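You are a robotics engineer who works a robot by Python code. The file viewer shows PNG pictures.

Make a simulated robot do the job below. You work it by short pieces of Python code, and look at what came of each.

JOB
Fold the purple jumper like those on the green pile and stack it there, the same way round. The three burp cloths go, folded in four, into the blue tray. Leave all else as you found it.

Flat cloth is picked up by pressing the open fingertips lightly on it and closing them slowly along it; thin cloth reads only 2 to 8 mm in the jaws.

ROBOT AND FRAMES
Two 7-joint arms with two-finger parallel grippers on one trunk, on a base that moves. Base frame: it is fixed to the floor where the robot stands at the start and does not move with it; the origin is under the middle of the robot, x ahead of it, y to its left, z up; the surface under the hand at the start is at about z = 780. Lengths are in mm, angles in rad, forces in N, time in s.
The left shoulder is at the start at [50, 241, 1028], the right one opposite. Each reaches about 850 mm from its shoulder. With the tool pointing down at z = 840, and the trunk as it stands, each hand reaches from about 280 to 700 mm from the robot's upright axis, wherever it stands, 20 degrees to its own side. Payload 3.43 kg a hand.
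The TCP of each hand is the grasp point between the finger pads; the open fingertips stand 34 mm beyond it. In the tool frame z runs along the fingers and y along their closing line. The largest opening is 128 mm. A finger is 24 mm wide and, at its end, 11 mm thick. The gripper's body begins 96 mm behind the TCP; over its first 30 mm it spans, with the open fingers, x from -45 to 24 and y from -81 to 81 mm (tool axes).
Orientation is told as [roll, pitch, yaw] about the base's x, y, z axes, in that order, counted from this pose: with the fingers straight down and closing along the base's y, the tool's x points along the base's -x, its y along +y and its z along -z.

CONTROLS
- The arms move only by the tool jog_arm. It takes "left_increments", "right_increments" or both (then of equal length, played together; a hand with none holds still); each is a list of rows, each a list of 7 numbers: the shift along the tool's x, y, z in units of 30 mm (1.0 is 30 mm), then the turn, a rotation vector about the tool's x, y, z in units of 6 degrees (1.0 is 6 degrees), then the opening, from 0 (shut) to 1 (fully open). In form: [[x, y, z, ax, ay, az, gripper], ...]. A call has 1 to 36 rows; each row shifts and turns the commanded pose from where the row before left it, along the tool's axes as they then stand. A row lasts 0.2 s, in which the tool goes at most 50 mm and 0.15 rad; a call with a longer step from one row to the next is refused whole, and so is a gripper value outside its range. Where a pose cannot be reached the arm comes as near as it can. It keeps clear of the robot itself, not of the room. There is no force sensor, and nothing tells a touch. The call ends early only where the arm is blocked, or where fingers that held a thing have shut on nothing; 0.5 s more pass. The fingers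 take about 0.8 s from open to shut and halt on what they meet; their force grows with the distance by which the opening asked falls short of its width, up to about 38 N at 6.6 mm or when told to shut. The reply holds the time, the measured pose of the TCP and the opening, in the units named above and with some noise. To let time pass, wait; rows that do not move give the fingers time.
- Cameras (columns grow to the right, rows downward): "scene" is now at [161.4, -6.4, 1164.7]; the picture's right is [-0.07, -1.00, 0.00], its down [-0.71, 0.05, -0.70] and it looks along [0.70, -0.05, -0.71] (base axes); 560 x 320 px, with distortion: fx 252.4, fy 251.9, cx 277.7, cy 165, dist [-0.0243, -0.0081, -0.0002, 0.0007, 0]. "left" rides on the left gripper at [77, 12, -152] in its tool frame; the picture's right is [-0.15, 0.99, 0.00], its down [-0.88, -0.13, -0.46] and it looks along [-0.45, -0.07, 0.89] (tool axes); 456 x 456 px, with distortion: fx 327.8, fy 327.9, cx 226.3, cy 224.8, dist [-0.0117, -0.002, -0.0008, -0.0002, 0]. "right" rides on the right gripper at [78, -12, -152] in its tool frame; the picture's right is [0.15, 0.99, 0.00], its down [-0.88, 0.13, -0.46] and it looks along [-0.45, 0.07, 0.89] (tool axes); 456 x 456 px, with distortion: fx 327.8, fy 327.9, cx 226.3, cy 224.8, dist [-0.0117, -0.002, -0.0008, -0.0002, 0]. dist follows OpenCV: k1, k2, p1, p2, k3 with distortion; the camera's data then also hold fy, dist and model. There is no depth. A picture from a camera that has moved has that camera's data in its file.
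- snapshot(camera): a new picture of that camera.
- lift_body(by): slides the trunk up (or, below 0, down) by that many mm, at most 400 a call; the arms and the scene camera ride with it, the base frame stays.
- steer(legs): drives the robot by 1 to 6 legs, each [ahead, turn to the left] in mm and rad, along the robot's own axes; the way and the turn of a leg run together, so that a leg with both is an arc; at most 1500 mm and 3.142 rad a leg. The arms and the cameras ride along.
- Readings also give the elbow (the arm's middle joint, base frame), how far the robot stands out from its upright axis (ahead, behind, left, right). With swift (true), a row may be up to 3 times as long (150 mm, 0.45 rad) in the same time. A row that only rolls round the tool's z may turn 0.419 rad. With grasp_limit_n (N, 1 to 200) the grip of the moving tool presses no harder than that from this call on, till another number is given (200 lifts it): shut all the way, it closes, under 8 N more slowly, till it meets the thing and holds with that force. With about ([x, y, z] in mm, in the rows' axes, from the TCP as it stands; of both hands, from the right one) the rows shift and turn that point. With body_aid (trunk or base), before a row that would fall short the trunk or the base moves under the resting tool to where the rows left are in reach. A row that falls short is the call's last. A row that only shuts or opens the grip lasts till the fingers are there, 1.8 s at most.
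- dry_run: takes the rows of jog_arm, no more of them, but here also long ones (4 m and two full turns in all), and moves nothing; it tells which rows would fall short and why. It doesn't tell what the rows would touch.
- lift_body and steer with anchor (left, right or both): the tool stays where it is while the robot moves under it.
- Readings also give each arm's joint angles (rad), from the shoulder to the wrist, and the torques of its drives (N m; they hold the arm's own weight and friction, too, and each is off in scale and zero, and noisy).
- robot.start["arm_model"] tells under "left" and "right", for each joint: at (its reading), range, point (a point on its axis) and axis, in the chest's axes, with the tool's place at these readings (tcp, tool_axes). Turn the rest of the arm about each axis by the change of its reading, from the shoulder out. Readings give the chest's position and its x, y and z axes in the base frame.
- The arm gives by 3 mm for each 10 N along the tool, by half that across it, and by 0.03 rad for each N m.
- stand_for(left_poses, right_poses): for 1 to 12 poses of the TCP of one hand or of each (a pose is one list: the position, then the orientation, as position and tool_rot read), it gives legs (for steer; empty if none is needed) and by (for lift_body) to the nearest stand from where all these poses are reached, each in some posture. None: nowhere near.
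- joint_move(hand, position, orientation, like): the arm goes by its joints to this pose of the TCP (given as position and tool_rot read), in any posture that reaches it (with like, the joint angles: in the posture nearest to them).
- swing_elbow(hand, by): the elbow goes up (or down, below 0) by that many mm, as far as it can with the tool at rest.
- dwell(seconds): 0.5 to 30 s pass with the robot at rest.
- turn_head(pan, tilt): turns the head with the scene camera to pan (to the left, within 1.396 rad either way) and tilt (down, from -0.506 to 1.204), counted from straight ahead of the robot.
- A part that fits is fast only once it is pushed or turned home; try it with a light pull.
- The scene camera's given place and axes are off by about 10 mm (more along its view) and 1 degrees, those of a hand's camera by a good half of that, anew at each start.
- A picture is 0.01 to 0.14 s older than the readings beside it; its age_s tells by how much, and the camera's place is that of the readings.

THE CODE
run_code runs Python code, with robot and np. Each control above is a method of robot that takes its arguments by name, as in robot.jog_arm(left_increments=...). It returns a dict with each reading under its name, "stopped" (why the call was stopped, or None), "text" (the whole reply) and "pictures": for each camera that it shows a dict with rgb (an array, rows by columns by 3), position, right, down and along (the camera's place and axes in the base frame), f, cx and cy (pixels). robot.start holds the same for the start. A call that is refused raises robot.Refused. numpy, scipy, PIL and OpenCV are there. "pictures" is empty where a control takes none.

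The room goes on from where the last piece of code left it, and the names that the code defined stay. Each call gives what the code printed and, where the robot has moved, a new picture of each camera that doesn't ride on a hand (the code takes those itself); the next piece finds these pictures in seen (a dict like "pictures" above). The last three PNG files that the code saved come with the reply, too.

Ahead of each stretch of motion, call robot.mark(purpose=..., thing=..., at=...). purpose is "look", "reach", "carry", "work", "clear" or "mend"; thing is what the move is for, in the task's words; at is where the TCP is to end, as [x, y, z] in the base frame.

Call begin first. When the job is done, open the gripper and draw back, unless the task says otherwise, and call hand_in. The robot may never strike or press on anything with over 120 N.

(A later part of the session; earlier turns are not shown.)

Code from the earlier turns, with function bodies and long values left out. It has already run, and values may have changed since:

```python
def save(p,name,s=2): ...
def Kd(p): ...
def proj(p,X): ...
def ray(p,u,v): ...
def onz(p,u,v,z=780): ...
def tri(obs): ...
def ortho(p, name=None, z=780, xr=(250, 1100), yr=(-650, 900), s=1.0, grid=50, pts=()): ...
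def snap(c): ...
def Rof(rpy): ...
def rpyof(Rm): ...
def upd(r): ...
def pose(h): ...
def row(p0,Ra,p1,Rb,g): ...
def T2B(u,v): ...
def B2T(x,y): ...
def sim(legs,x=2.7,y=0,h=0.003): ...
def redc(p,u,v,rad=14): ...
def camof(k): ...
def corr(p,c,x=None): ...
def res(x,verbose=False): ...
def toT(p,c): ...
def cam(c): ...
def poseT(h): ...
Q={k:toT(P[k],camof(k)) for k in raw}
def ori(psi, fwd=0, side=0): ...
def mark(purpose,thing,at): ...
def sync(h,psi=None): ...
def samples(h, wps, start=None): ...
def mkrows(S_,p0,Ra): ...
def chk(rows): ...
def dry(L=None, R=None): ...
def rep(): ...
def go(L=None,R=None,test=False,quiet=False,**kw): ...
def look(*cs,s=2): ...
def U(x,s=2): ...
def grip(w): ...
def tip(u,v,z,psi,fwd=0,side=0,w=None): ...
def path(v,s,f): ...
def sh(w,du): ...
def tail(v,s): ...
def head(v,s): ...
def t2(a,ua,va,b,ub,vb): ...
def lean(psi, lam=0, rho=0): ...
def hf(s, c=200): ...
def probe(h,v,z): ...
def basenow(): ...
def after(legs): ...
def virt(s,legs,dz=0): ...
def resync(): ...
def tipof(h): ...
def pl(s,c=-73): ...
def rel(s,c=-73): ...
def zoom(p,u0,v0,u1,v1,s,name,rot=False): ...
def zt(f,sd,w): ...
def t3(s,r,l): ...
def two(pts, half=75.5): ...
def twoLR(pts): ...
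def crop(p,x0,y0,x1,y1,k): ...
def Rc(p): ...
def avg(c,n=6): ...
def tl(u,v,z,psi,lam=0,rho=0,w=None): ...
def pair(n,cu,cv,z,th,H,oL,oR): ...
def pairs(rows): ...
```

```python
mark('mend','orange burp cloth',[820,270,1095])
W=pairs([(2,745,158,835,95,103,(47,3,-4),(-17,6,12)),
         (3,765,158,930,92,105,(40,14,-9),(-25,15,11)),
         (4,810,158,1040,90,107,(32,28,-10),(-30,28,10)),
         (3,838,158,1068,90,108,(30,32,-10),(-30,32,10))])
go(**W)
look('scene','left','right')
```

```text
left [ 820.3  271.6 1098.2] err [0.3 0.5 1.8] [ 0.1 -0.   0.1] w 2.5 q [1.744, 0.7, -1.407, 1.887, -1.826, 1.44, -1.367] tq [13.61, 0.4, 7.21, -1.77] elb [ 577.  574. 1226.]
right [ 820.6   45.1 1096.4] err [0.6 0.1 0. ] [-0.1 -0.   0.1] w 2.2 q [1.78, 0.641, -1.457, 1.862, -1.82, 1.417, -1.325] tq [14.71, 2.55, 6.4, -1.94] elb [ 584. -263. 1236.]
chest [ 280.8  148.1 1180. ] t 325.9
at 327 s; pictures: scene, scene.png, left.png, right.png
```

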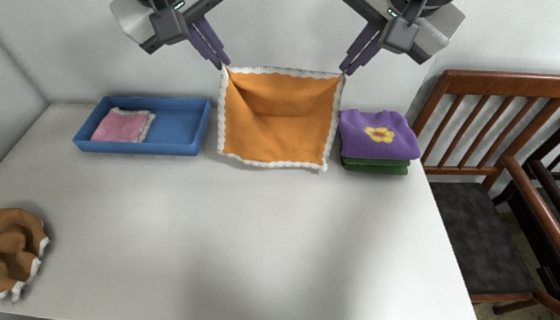

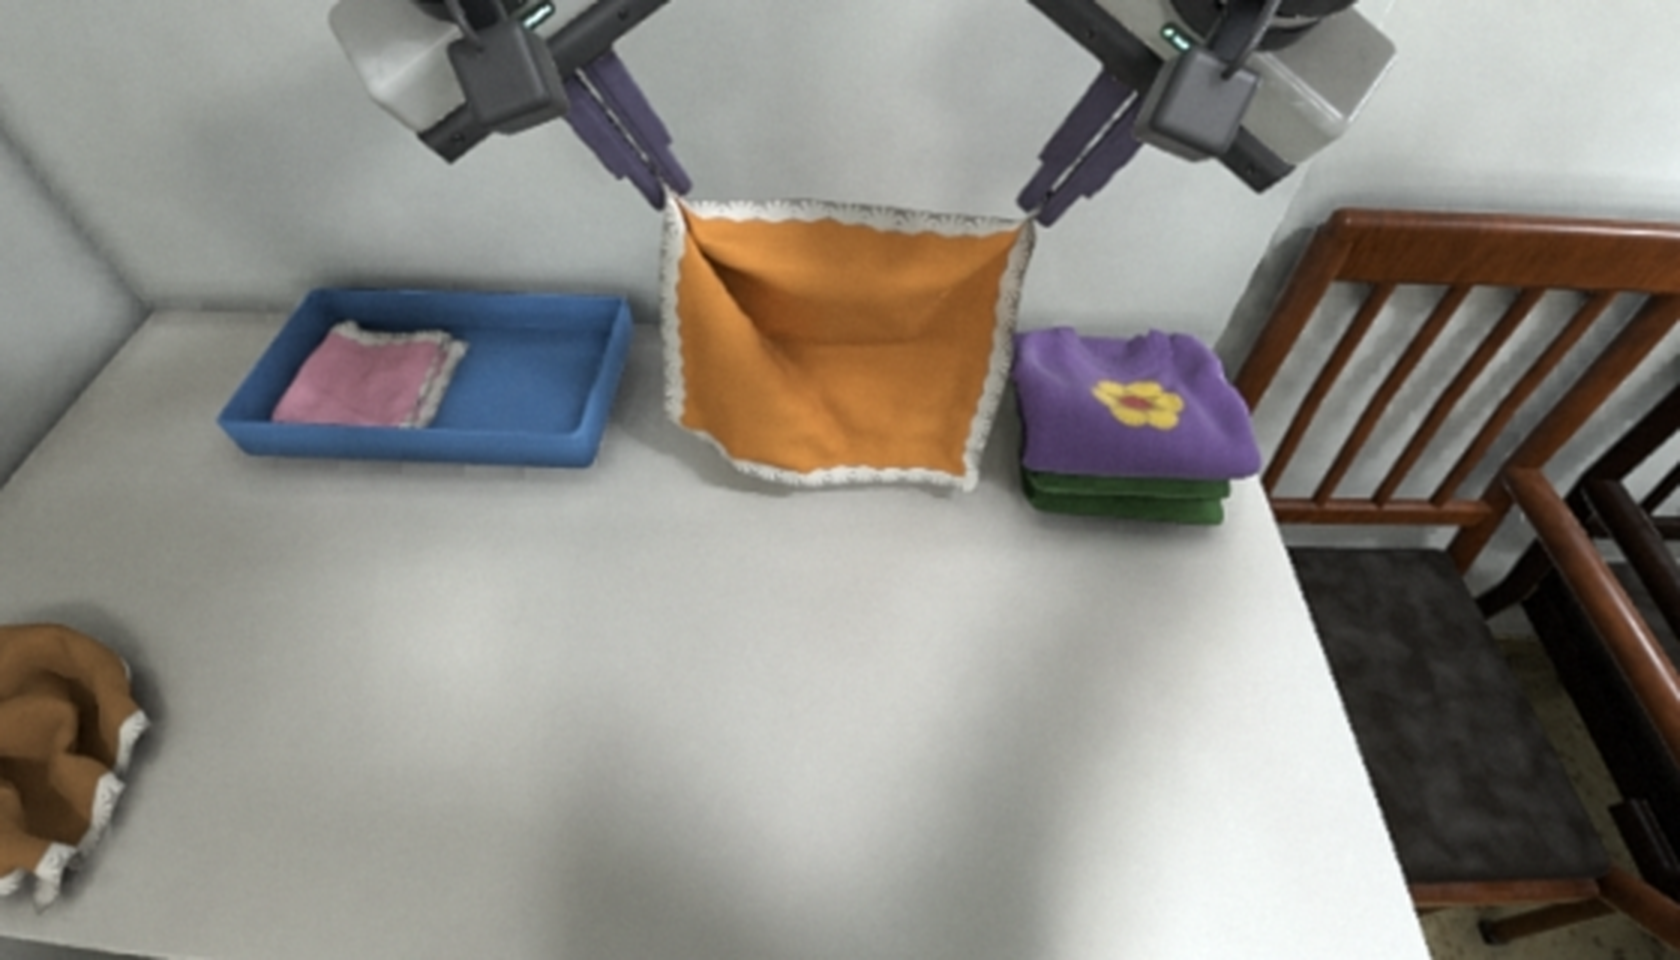

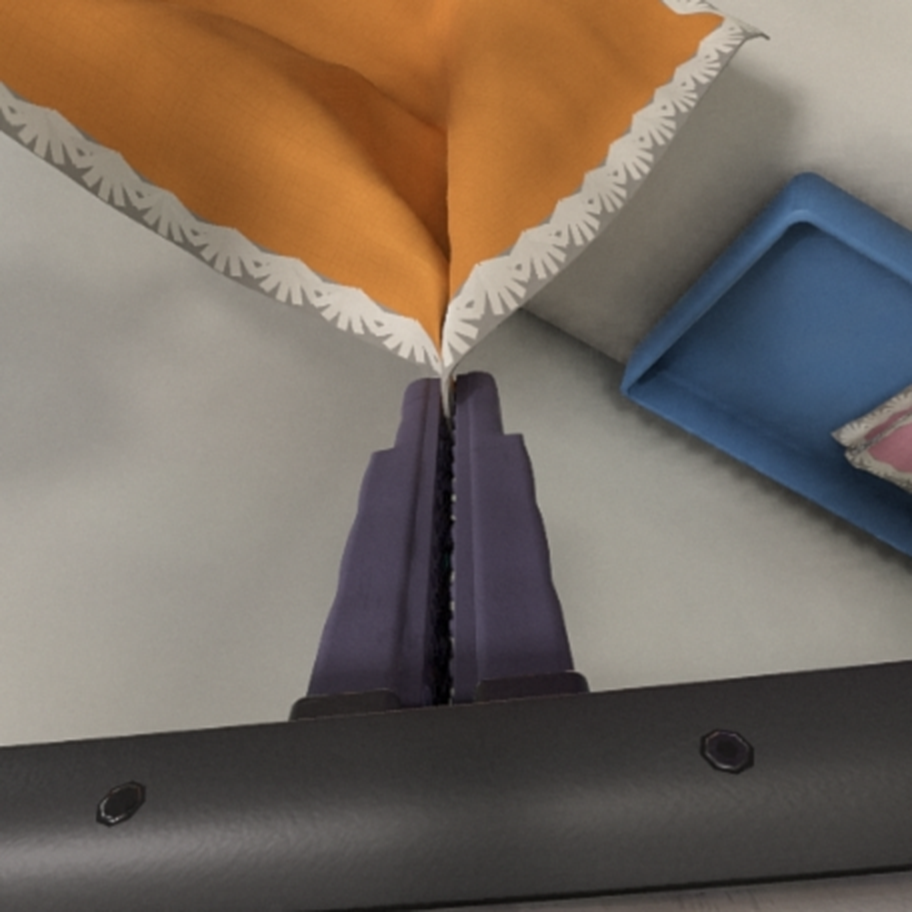

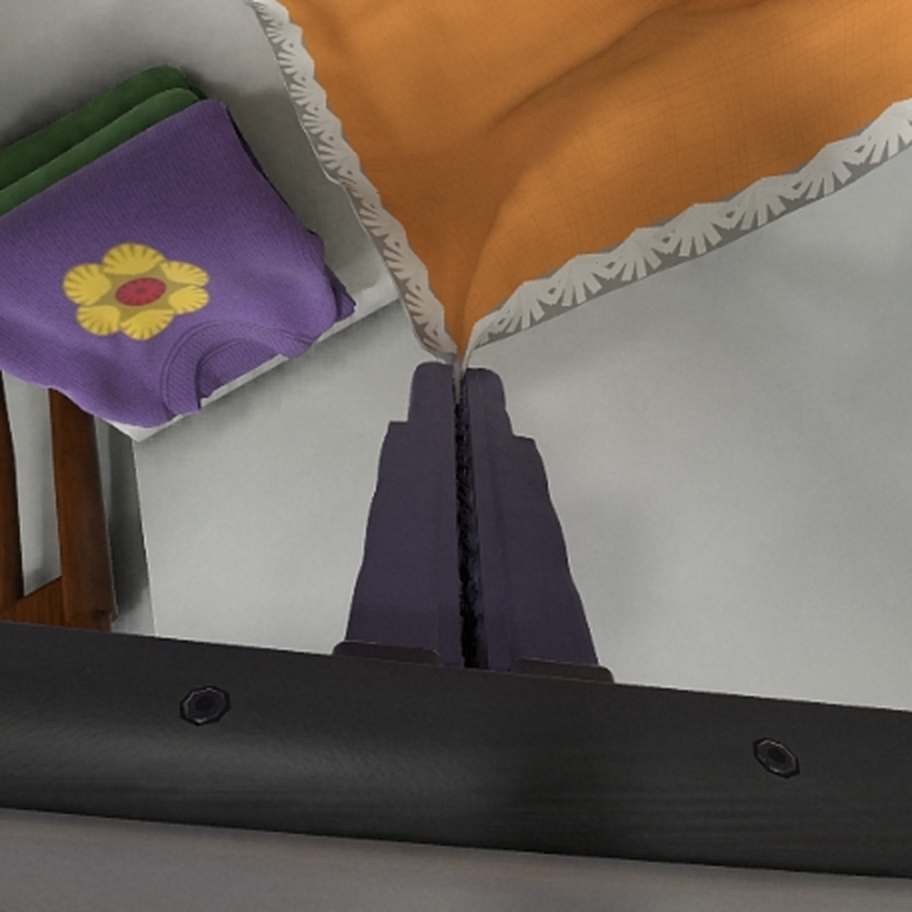

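```python
avg('scene',6)
zoom(Q['s'],210,55,360,180,9,'z1.png')
t2('s',668,415,'l',768,37)
t2('s',690,430,'l',718,14)
print(onz(Q['l'],U(0),U(118),1068),onz(Q['l'],U(220),U(272),1068),onz(Q['l'],U(430),U(372),1068))
print(onz(Q['r'],U(910),U(155),1068),onz(Q['r'],U(700),U(258),1068),onz(Q['r'],U(480),U(352),1068))
for px in ((970,490),(800,487),(740,468),(880,483)):
    r=ray(Q['s'],U(px[0],3),U(px[1],3)); o=Q['s']['position']
    print(px,[(o+r*(z_-o[2])/r[2]).round() for z_ in (800,820,840)])
```

```text
[753.4 280.9 965.3] [array([-6.7,  0.7]), array([-21.1,  -5.8])]
[764.  270.1 939.4] [array([-5.1,  1.1]), array([-16. ,  -2.7])]
[ 822.49482079  118.24250973 1068.        ] [ 835.98444511  184.93270782 1068.        ] [ 829.98837192  253.09789863 1068.        ]
[ 840.0987846   204.44488875 1068.        ] [ 835.50664095  134.76333368 1068.        ] [ 824.94415606   63.57834369 1068.        ]
(970, 490) [array([837.,  51., 800.]), array([821.,  55., 820.]), array([805.,  59., 840.])]
(800, 487) [array([832., 196., 800.]), array([817., 195., 820.]), array([801., 193., 840.])]
(740, 468) [array([851., 250., 800.]), array([834., 246., 820.]), array([818., 243., 840.])]
(880, 483) [array([841., 128., 800.]), array([825., 129., 820.]), array([809., 130., 840.])]
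at 330 s; pictures: z1.png
```

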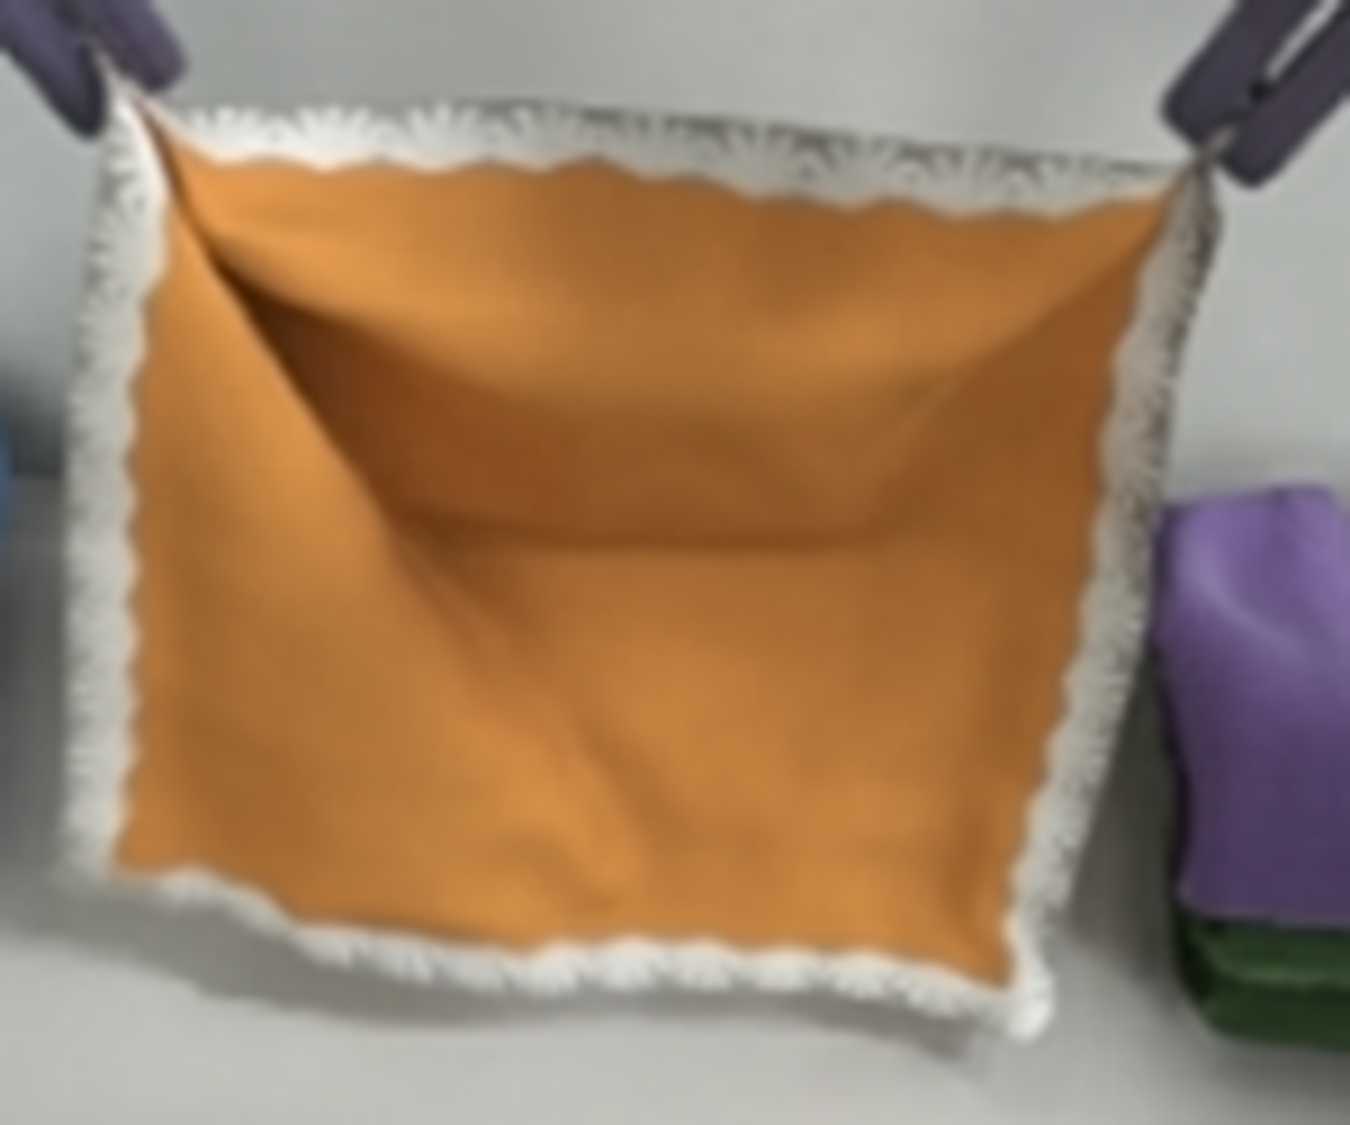

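```python
mark('mend','orange burp cloth',[826,282,1085])
W=pairs([(4,845,160,1056,90,117,(34,32,-10),(-34,32,10))])
go(**W)
look('scene','left','right')
```

```text
left [ 826.9  280.6 1085.8] err [-0.1 -1.4  1.4] [-0.3 -0.2 -0.3] w 2.5 q [1.71, 0.728, -1.41, 1.885, -1.847, 1.407, -1.328] tq [13.02, 3.97, 6.81, -2.8] elb [ 573.  581. 1217.]
right [ 827.5   39.5 1084.8] err [0.6 1.5 0.4] [0.4 0.2 0.2] w 2.2 q [1.749, 0.66, -1.461, 1.854, -1.838, 1.388, -1.278] tq [13.97, 3.93, 5.67, -2.93] elb [ 583. -268. 1228.]
chest [ 280.8  148.2 1180. ] t 331.6
at 333 s; pictures: scene, scene.png, left.png, right.png
```

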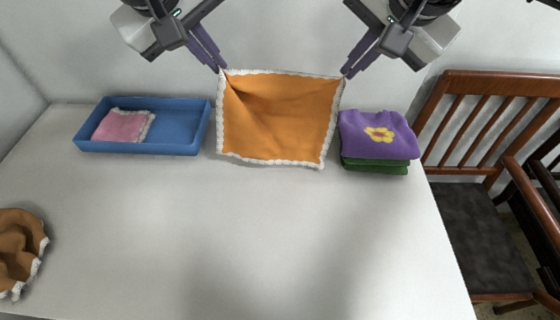

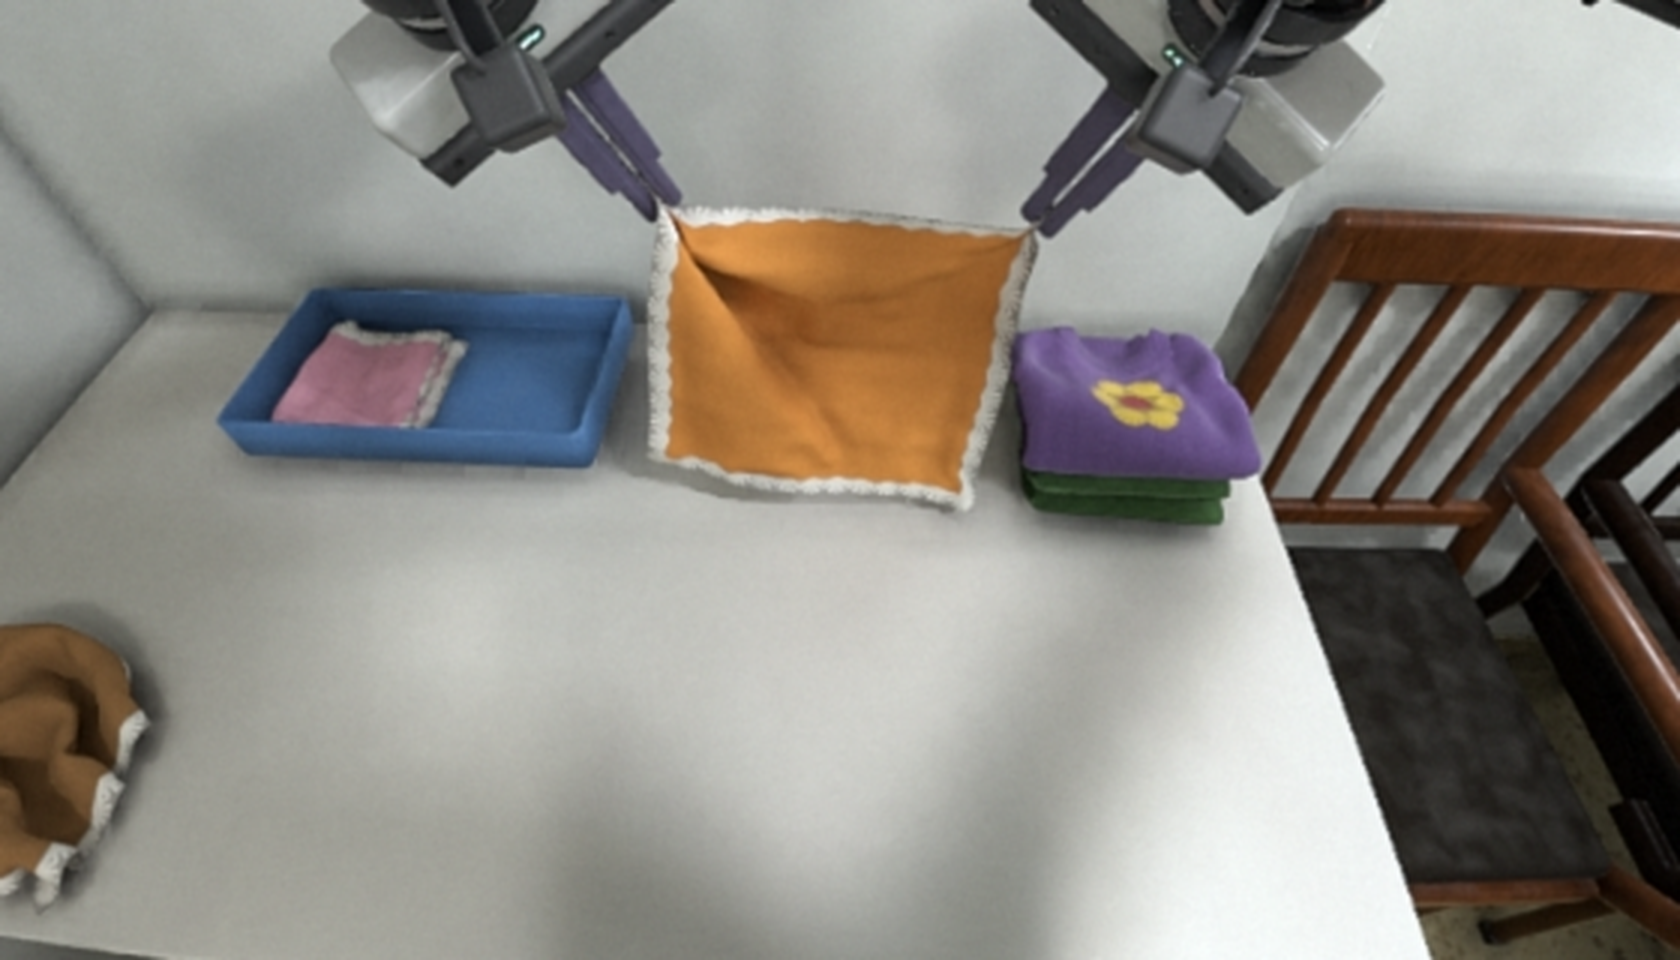

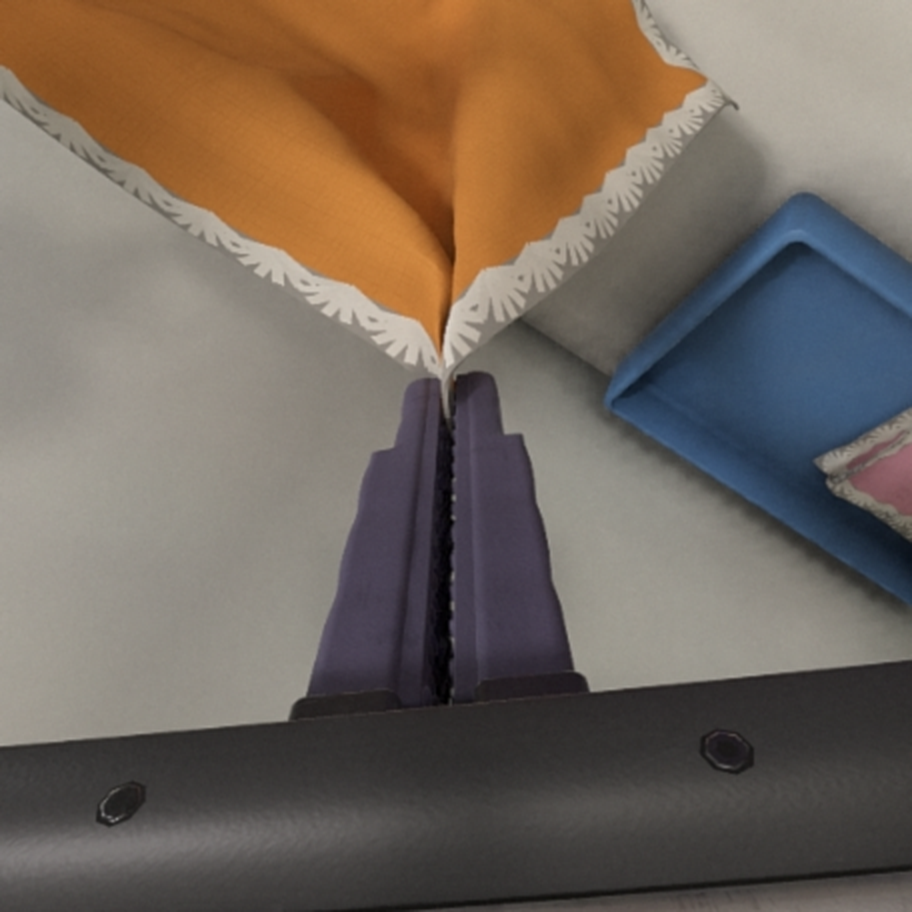

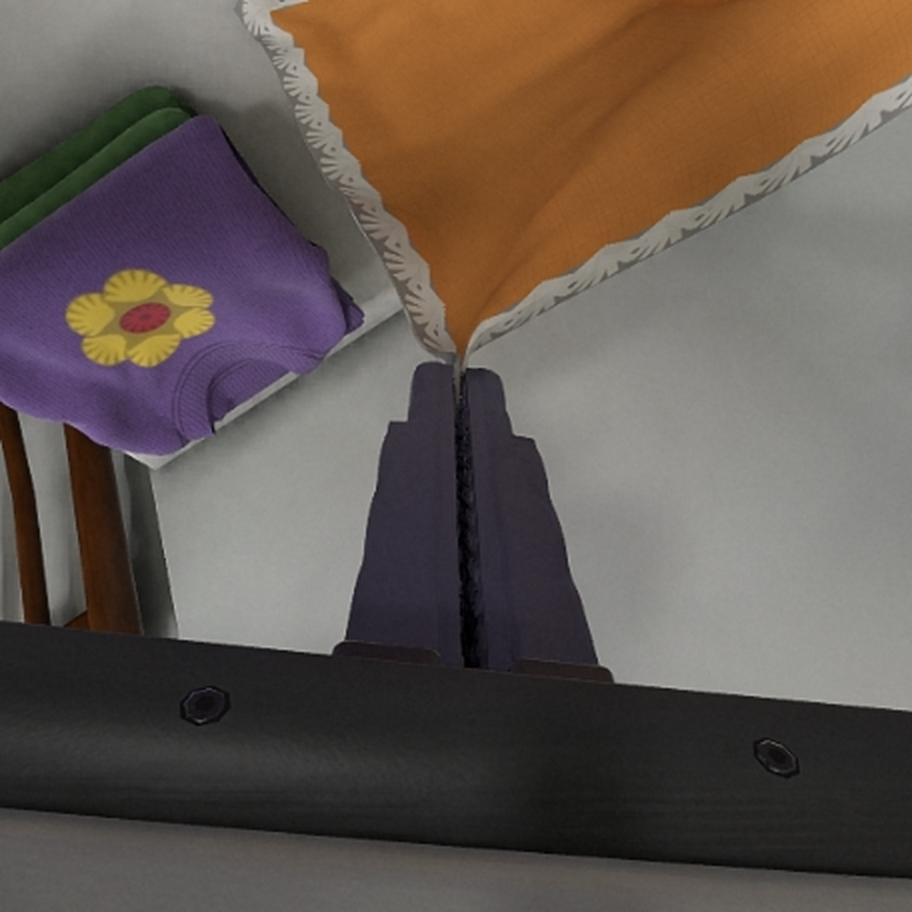

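```python
t2('s',650,460,'l',738,108)
t2('s',965,511,'r',236,18)
zoom(Q['s'],290,135,345,180,20,'z1.png')
```

```text
[816.3 315.5 847. ] [array([-0.6,  0.2]), array([-1.7, -0.3])]
[825.5  50.5 783. ] [array([1.2, 0.5]), array([ 3.2, -0.4])]
at 333 s; pictures: z1.png
```

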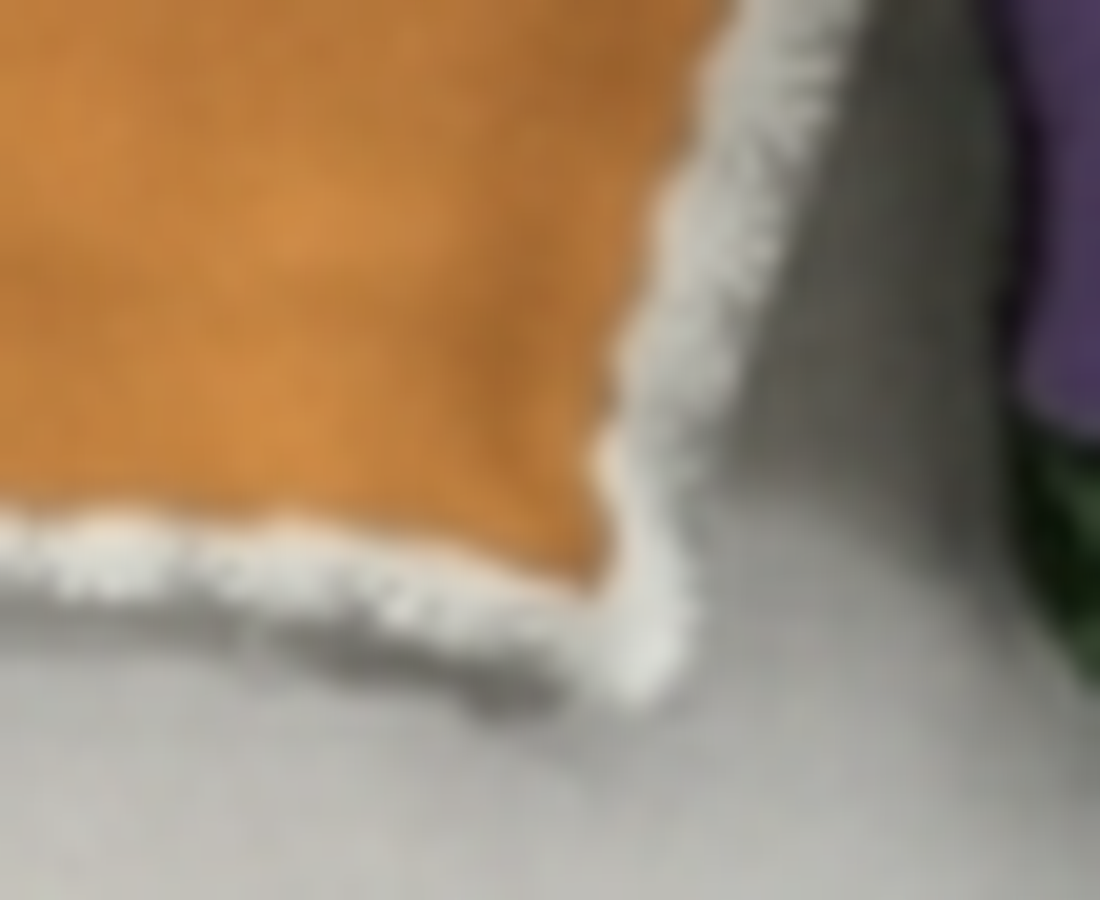

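```python
mark('mend','orange burp cloth',[590,276,832])
Lw=[(3,tip(852,272,1024,30,32,-10)),(3,tip(830,271,980,24,29,-10)),(3,tip(765,271,923,15,23,-10)),(3,tip(692,271,862,5,15,-10)),(3,tip(627,271,815,-4,7,-9)),(3,tip(594,271,798,-8,3,-8))]
Rw=[(3,tip(853,46,1062,-30,32,10)),(3,tip(828,46,1016,-24,29,10)),(3,tip(760,46,958,-15,22,10)),(3,tip(680,46,890,-7,12,10)),(3,tip(600,46,830,0,3,9)),(3,tip(556,46,799,0,-2,8))]
go(L=Lw,R=Rw,test=True)
go(L=Lw,R=Rw)
look('scene','left','right')
```

```text
rows 18 {'left': (np.float64(31.2), np.float64(0.077)), 'right': (np.float64(34.2), np.float64(0.077))}
every row is in reach
left [590.2 270.7 834.3] err [-2.  -5.   2.7] [-1.7 -0.1  0.5] w 2.8 q [1.349, 0.827, -1.791, 2.314, -1.998, 1.229, -1.716] tq [9.85, 7.2, 3.53, -1.36] elb [ 549.  604. 1125.]
right [559.7  46.3 833.7] err [2.5 5.  1.1] [ 1.3 -0.6 -0.4] w 2.2 q [1.349, 0.738, -1.801, 2.323, -1.939, 1.251, -1.508] tq [9.31, 6.78, 0.71, 0.98] elb [ 566. -287. 1121.]
chest [ 280.6  148.  1178.6] t 336.9
at 337 s; pictures: scene, scene.png, left.png, right.png
```

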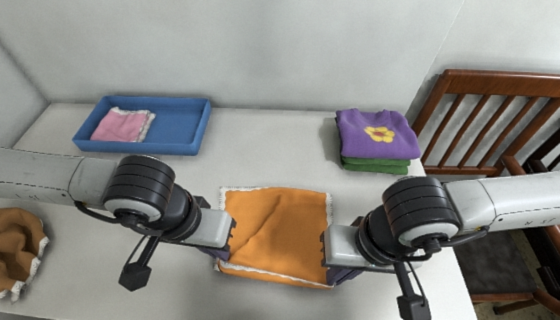

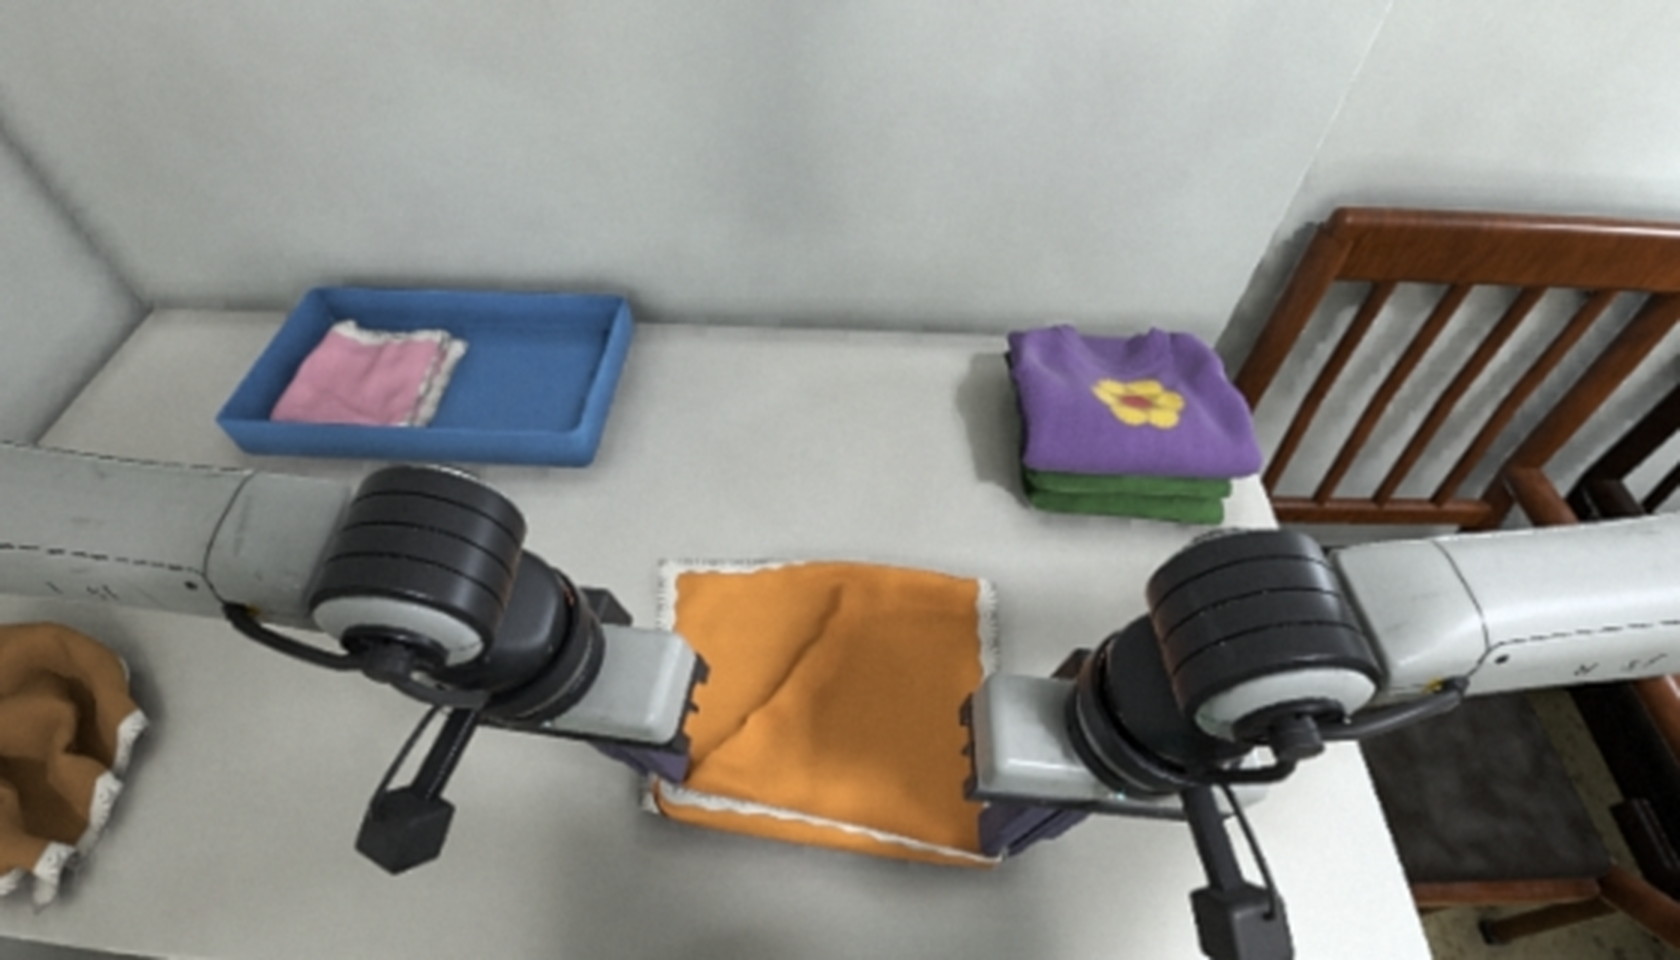

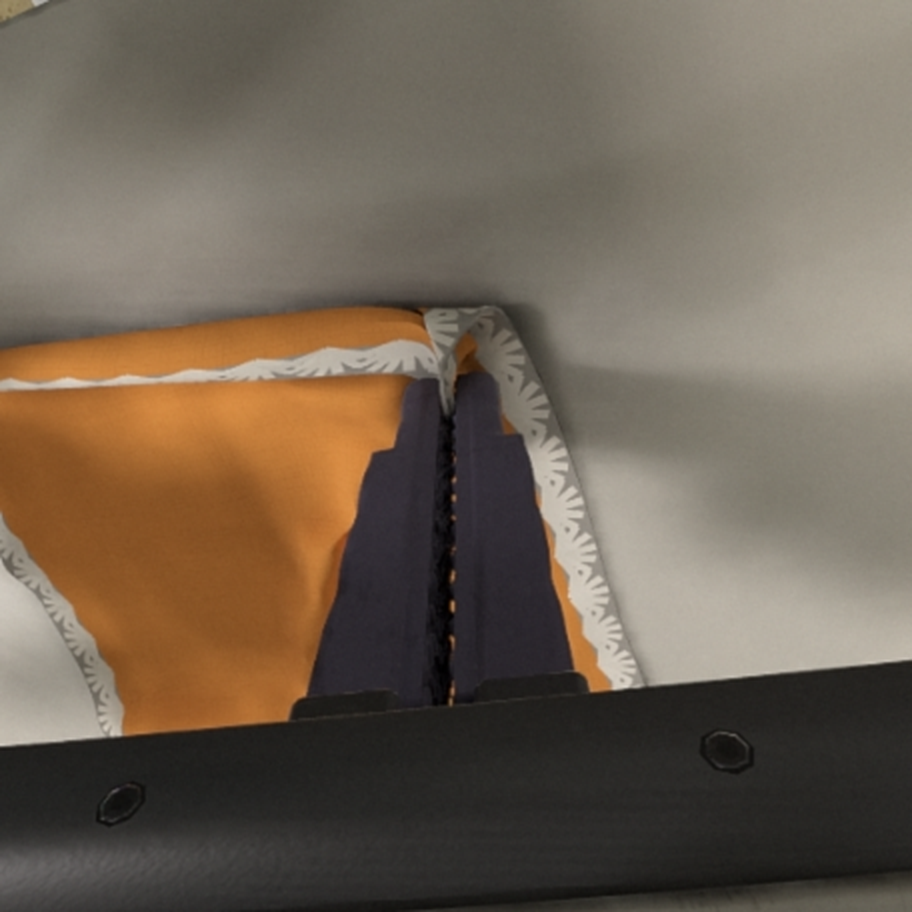

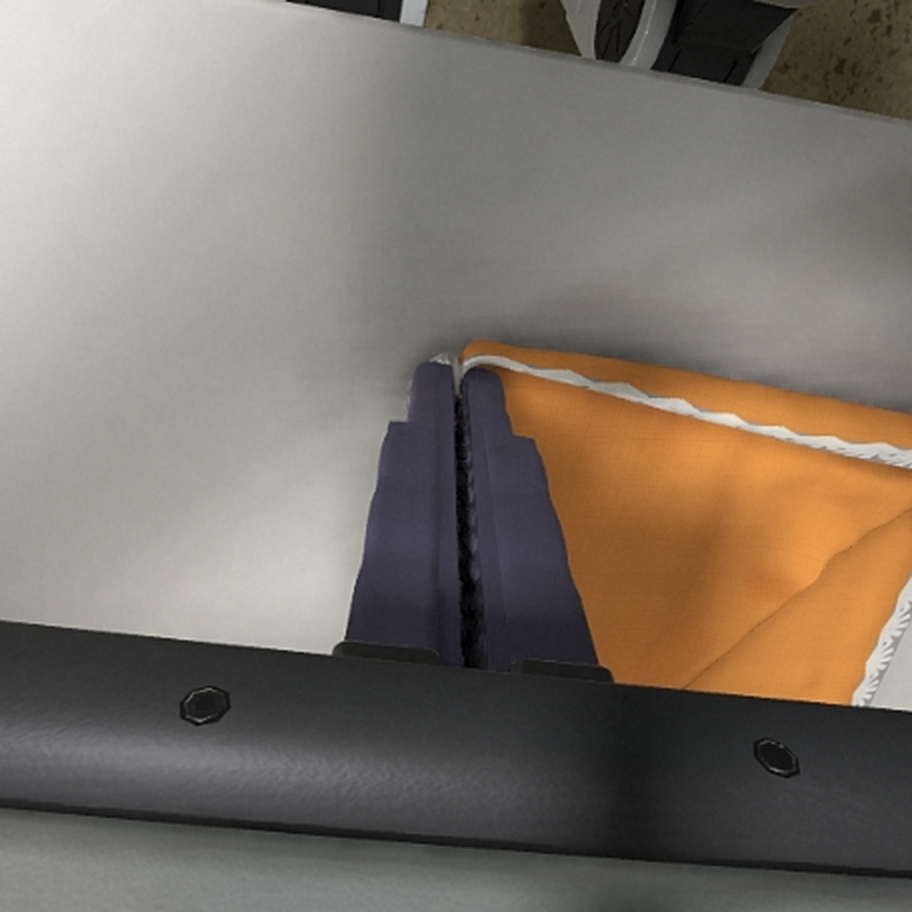

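```python
avg('scene',6)
ortho(Q['s'],'o1.png',z=785,xr=(520,820),yr=(-20,360),s=3.4,grid=20)
```

```text
at 337 s; pictures: o1.png
```

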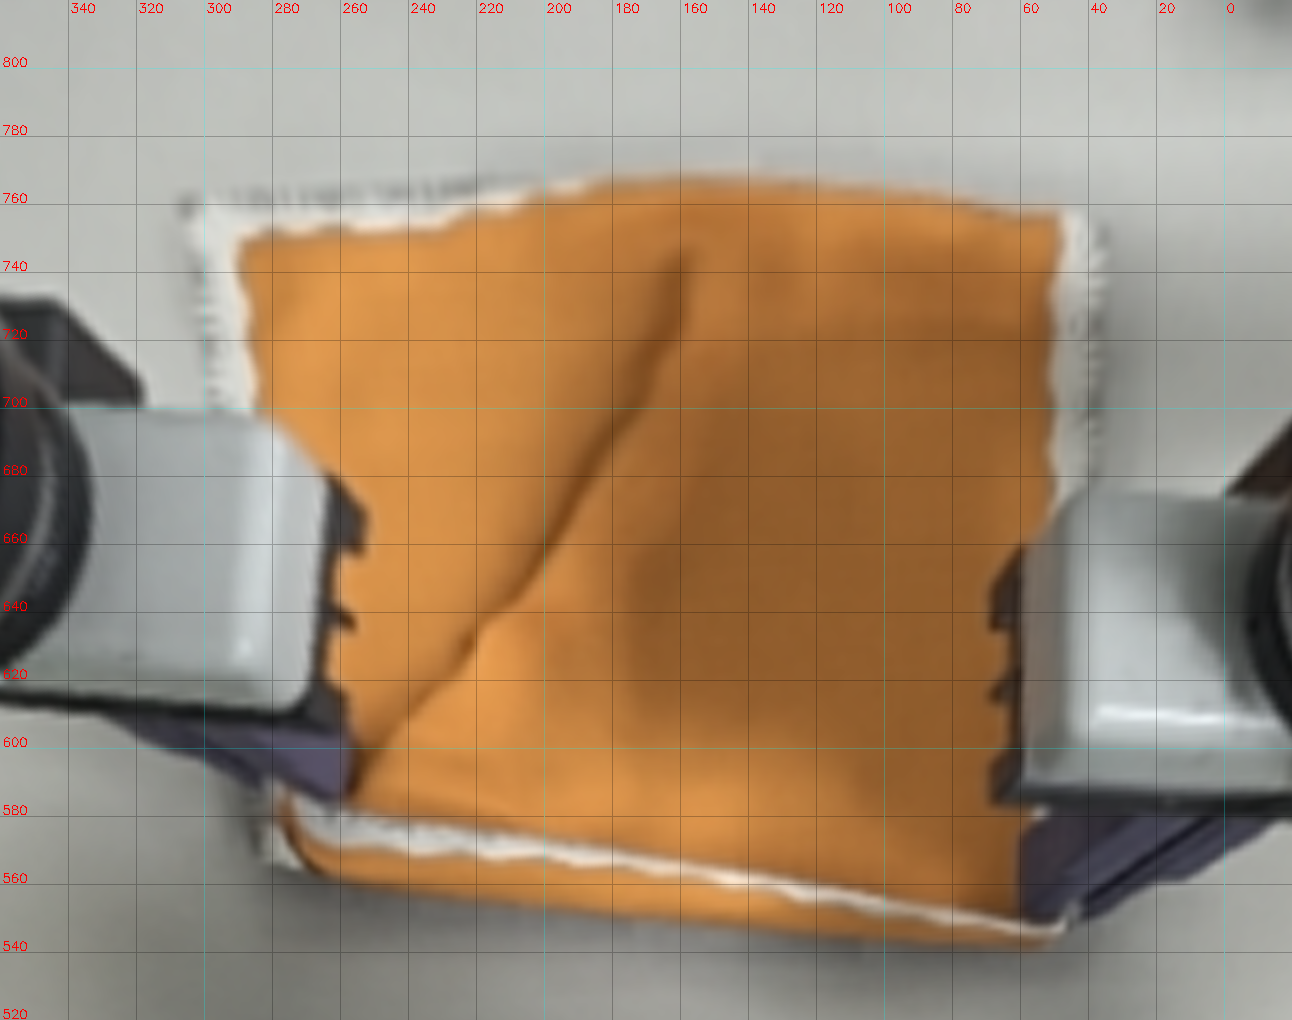

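```python
for uh,fh in((660,10),(680,15),(680,22),(700,15),(700,22),(720,20)):
    L_=[tip(640,268,880,10,8,-9),tip(uh-5,268,980,25,fh-3,-10),tip(uh,268,1028,30,fh,-10),tip(uh+50,268,985,35,fh+3,-10),tip(uh+150,268,890,40,22,-10),tip(uh+225,268,805,45,22,-8)]
    R_=[tip(615,50,900,-12,6,9),tip(uh-10,48,1015,-25,fh-3,10),tip(uh,48,1066,-30,fh,10),tip(uh+50,48,1020,-35,fh+3,10),tip(uh+160,48,915,-40,22,10),tip(uh+260,48,805,-45,22,0)]
    print(uh,fh); dry(L=L_,R=R_)
```

```text
660 10
every row is in reach
680 15
every row is in reach
680 22
every row is in reach
700 15
every row is in reach
700 22
every row is in reach
720 20
every row is in reach
at 337 s; pictures: scene
```

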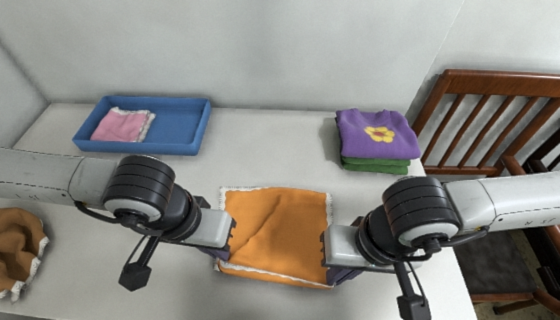

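```python
mark('mend','orange burp cloth',[660,292,1065])
Lw=[(2,tip(605,266,825,-2,4,-8)),(3,tip(635,272,900,12,7,-9)),(4,tip(658,284,1000,26,9,-10)),(3,tip(665,287,1030,30,10,-10))]
Rw=[(2,tip(574,52,835,-4,0,8)),(3,tip(615,55,922,-15,5,9)),(4,tip(655,63,1035,-27,9,10)),(3,tip(665,65,1068,-30,10,10))]
go(L=Lw,R=Rw)
look('scene','left','right')
```

```text
left [ 658.4  293.1 1064.9] err [-0.7  0.3  1.9] [ 0.   0.2 -0.1] w 2.5 q [1.798, 0.883, -1.398, 2.196, -1.377, 1.557, -1.258] tq [10.11, 0.59, 5.74, -2.24] elb [ 537.  616. 1230.]
right [ 659.8   59.4 1100.6] err [ 0.7  0.2 -0.4] [-0.1 -0.2 -0. ] w 2.2 q [1.871, 0.667, -1.368, 2.079, -1.328, 1.593, -1.141] tq [12.37, 2.32, 5.27, -2.83] elb [ 574. -269. 1259.]
chest [ 280.8  148.  1179. ] t 339.8
at 341 s; pictures: scene, scene.png, left.png, right.png
```

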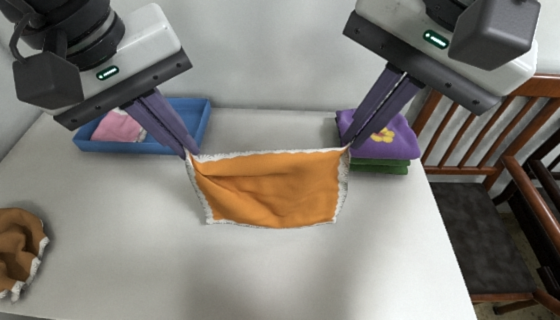

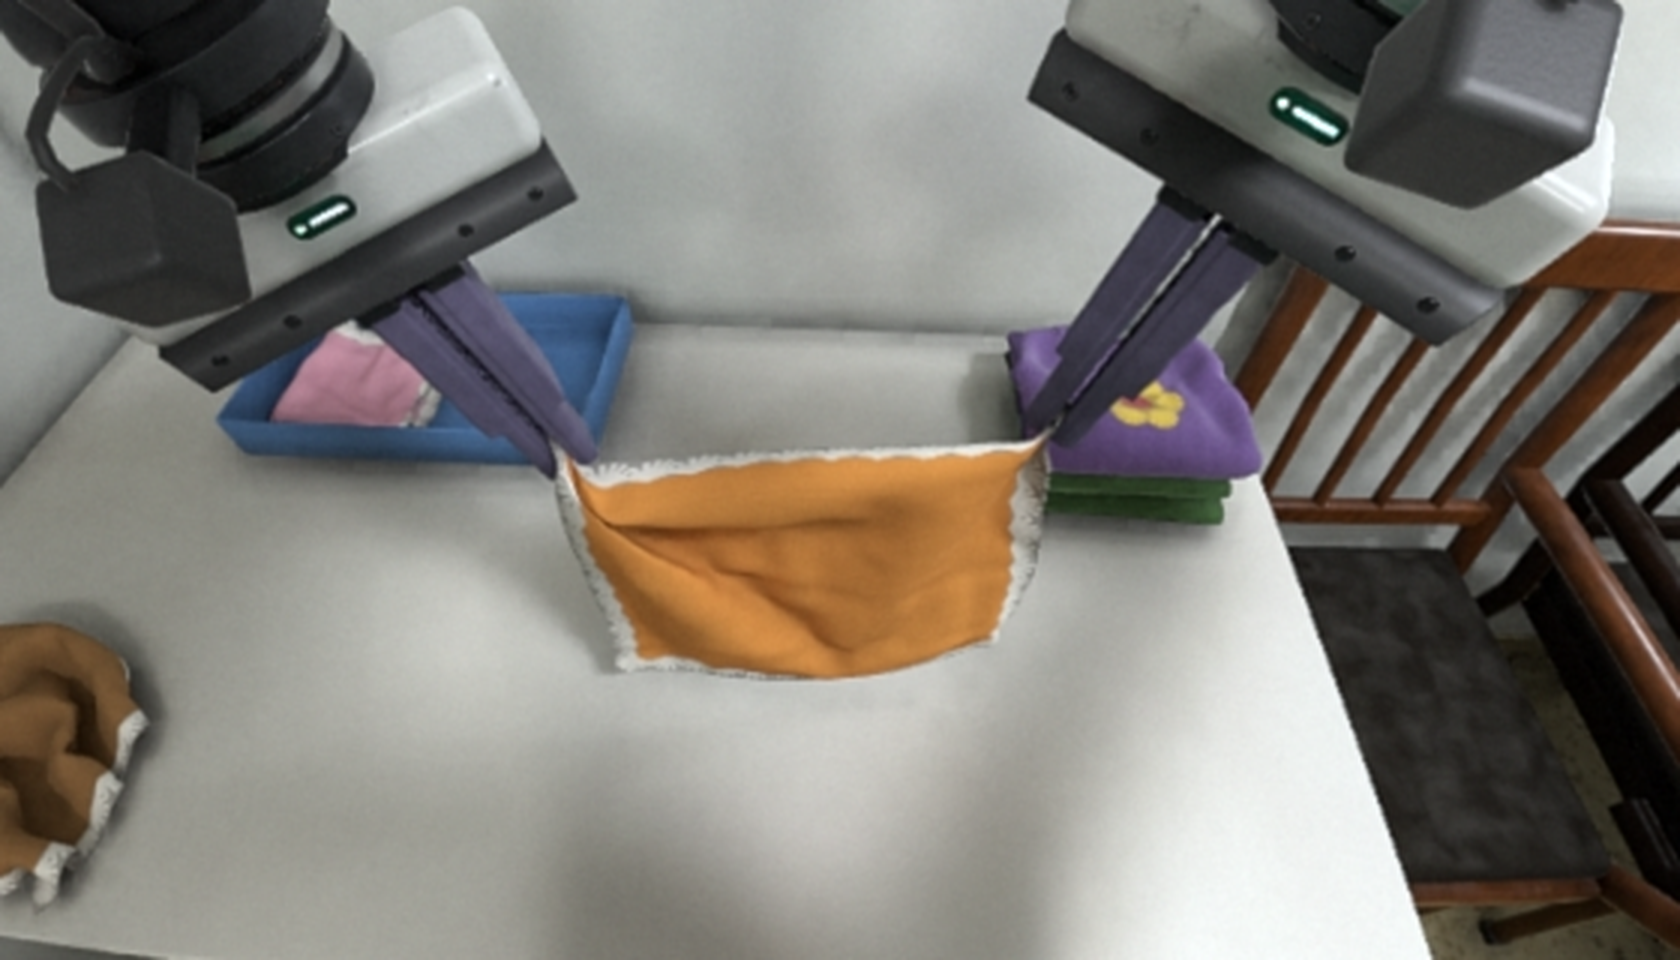

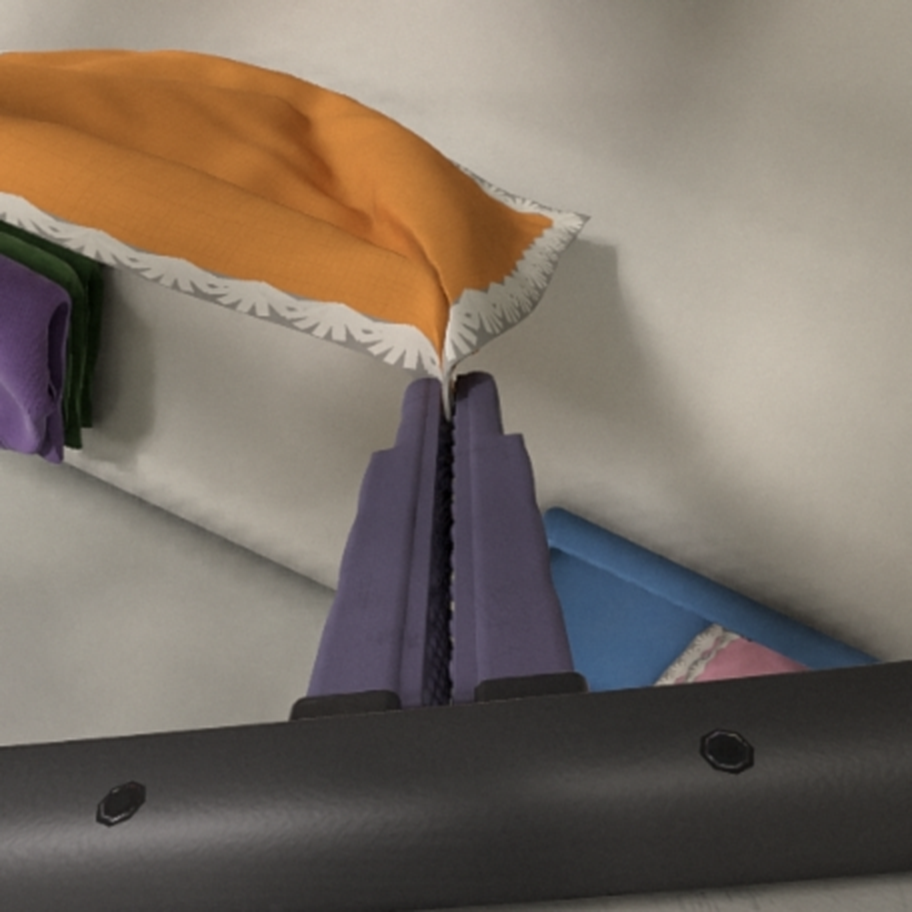

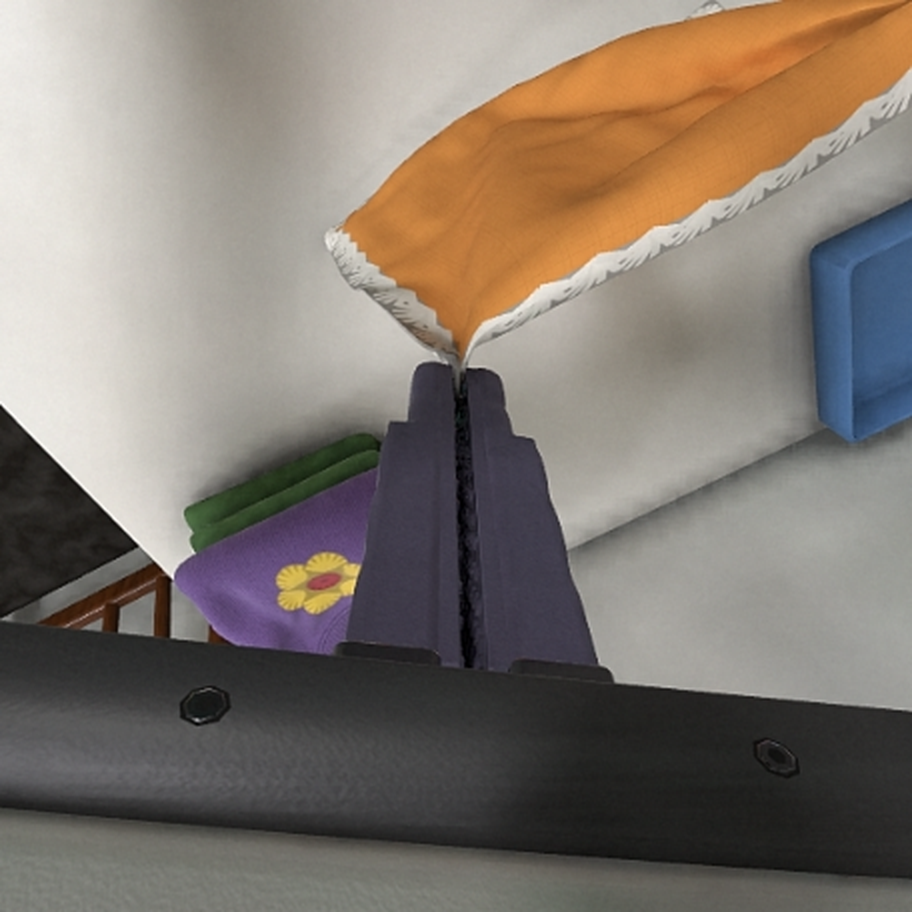

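```python
look('scene','left','right')
t3((617,670),(712,3),(590,216))
t2('s',995,640,'r',326,236)
avg('scene',4)
zoom(Q['s'],180,140,355,235,9,'z1.png')
zoom(Q['r'],150,90,240,185,10,'z2.png',rot=True)
```

```text
[644.5 306.7 824.3] [array([0.3, 1. ]), array([ 0.9, -1.3]), array([-1.4,  2.2])]
[665.3  46.8 850.3] [array([3.1, 2. ]), array([6.2, 0.9])]
at 341 s; pictures: right.png, z1.png, z2.png
```

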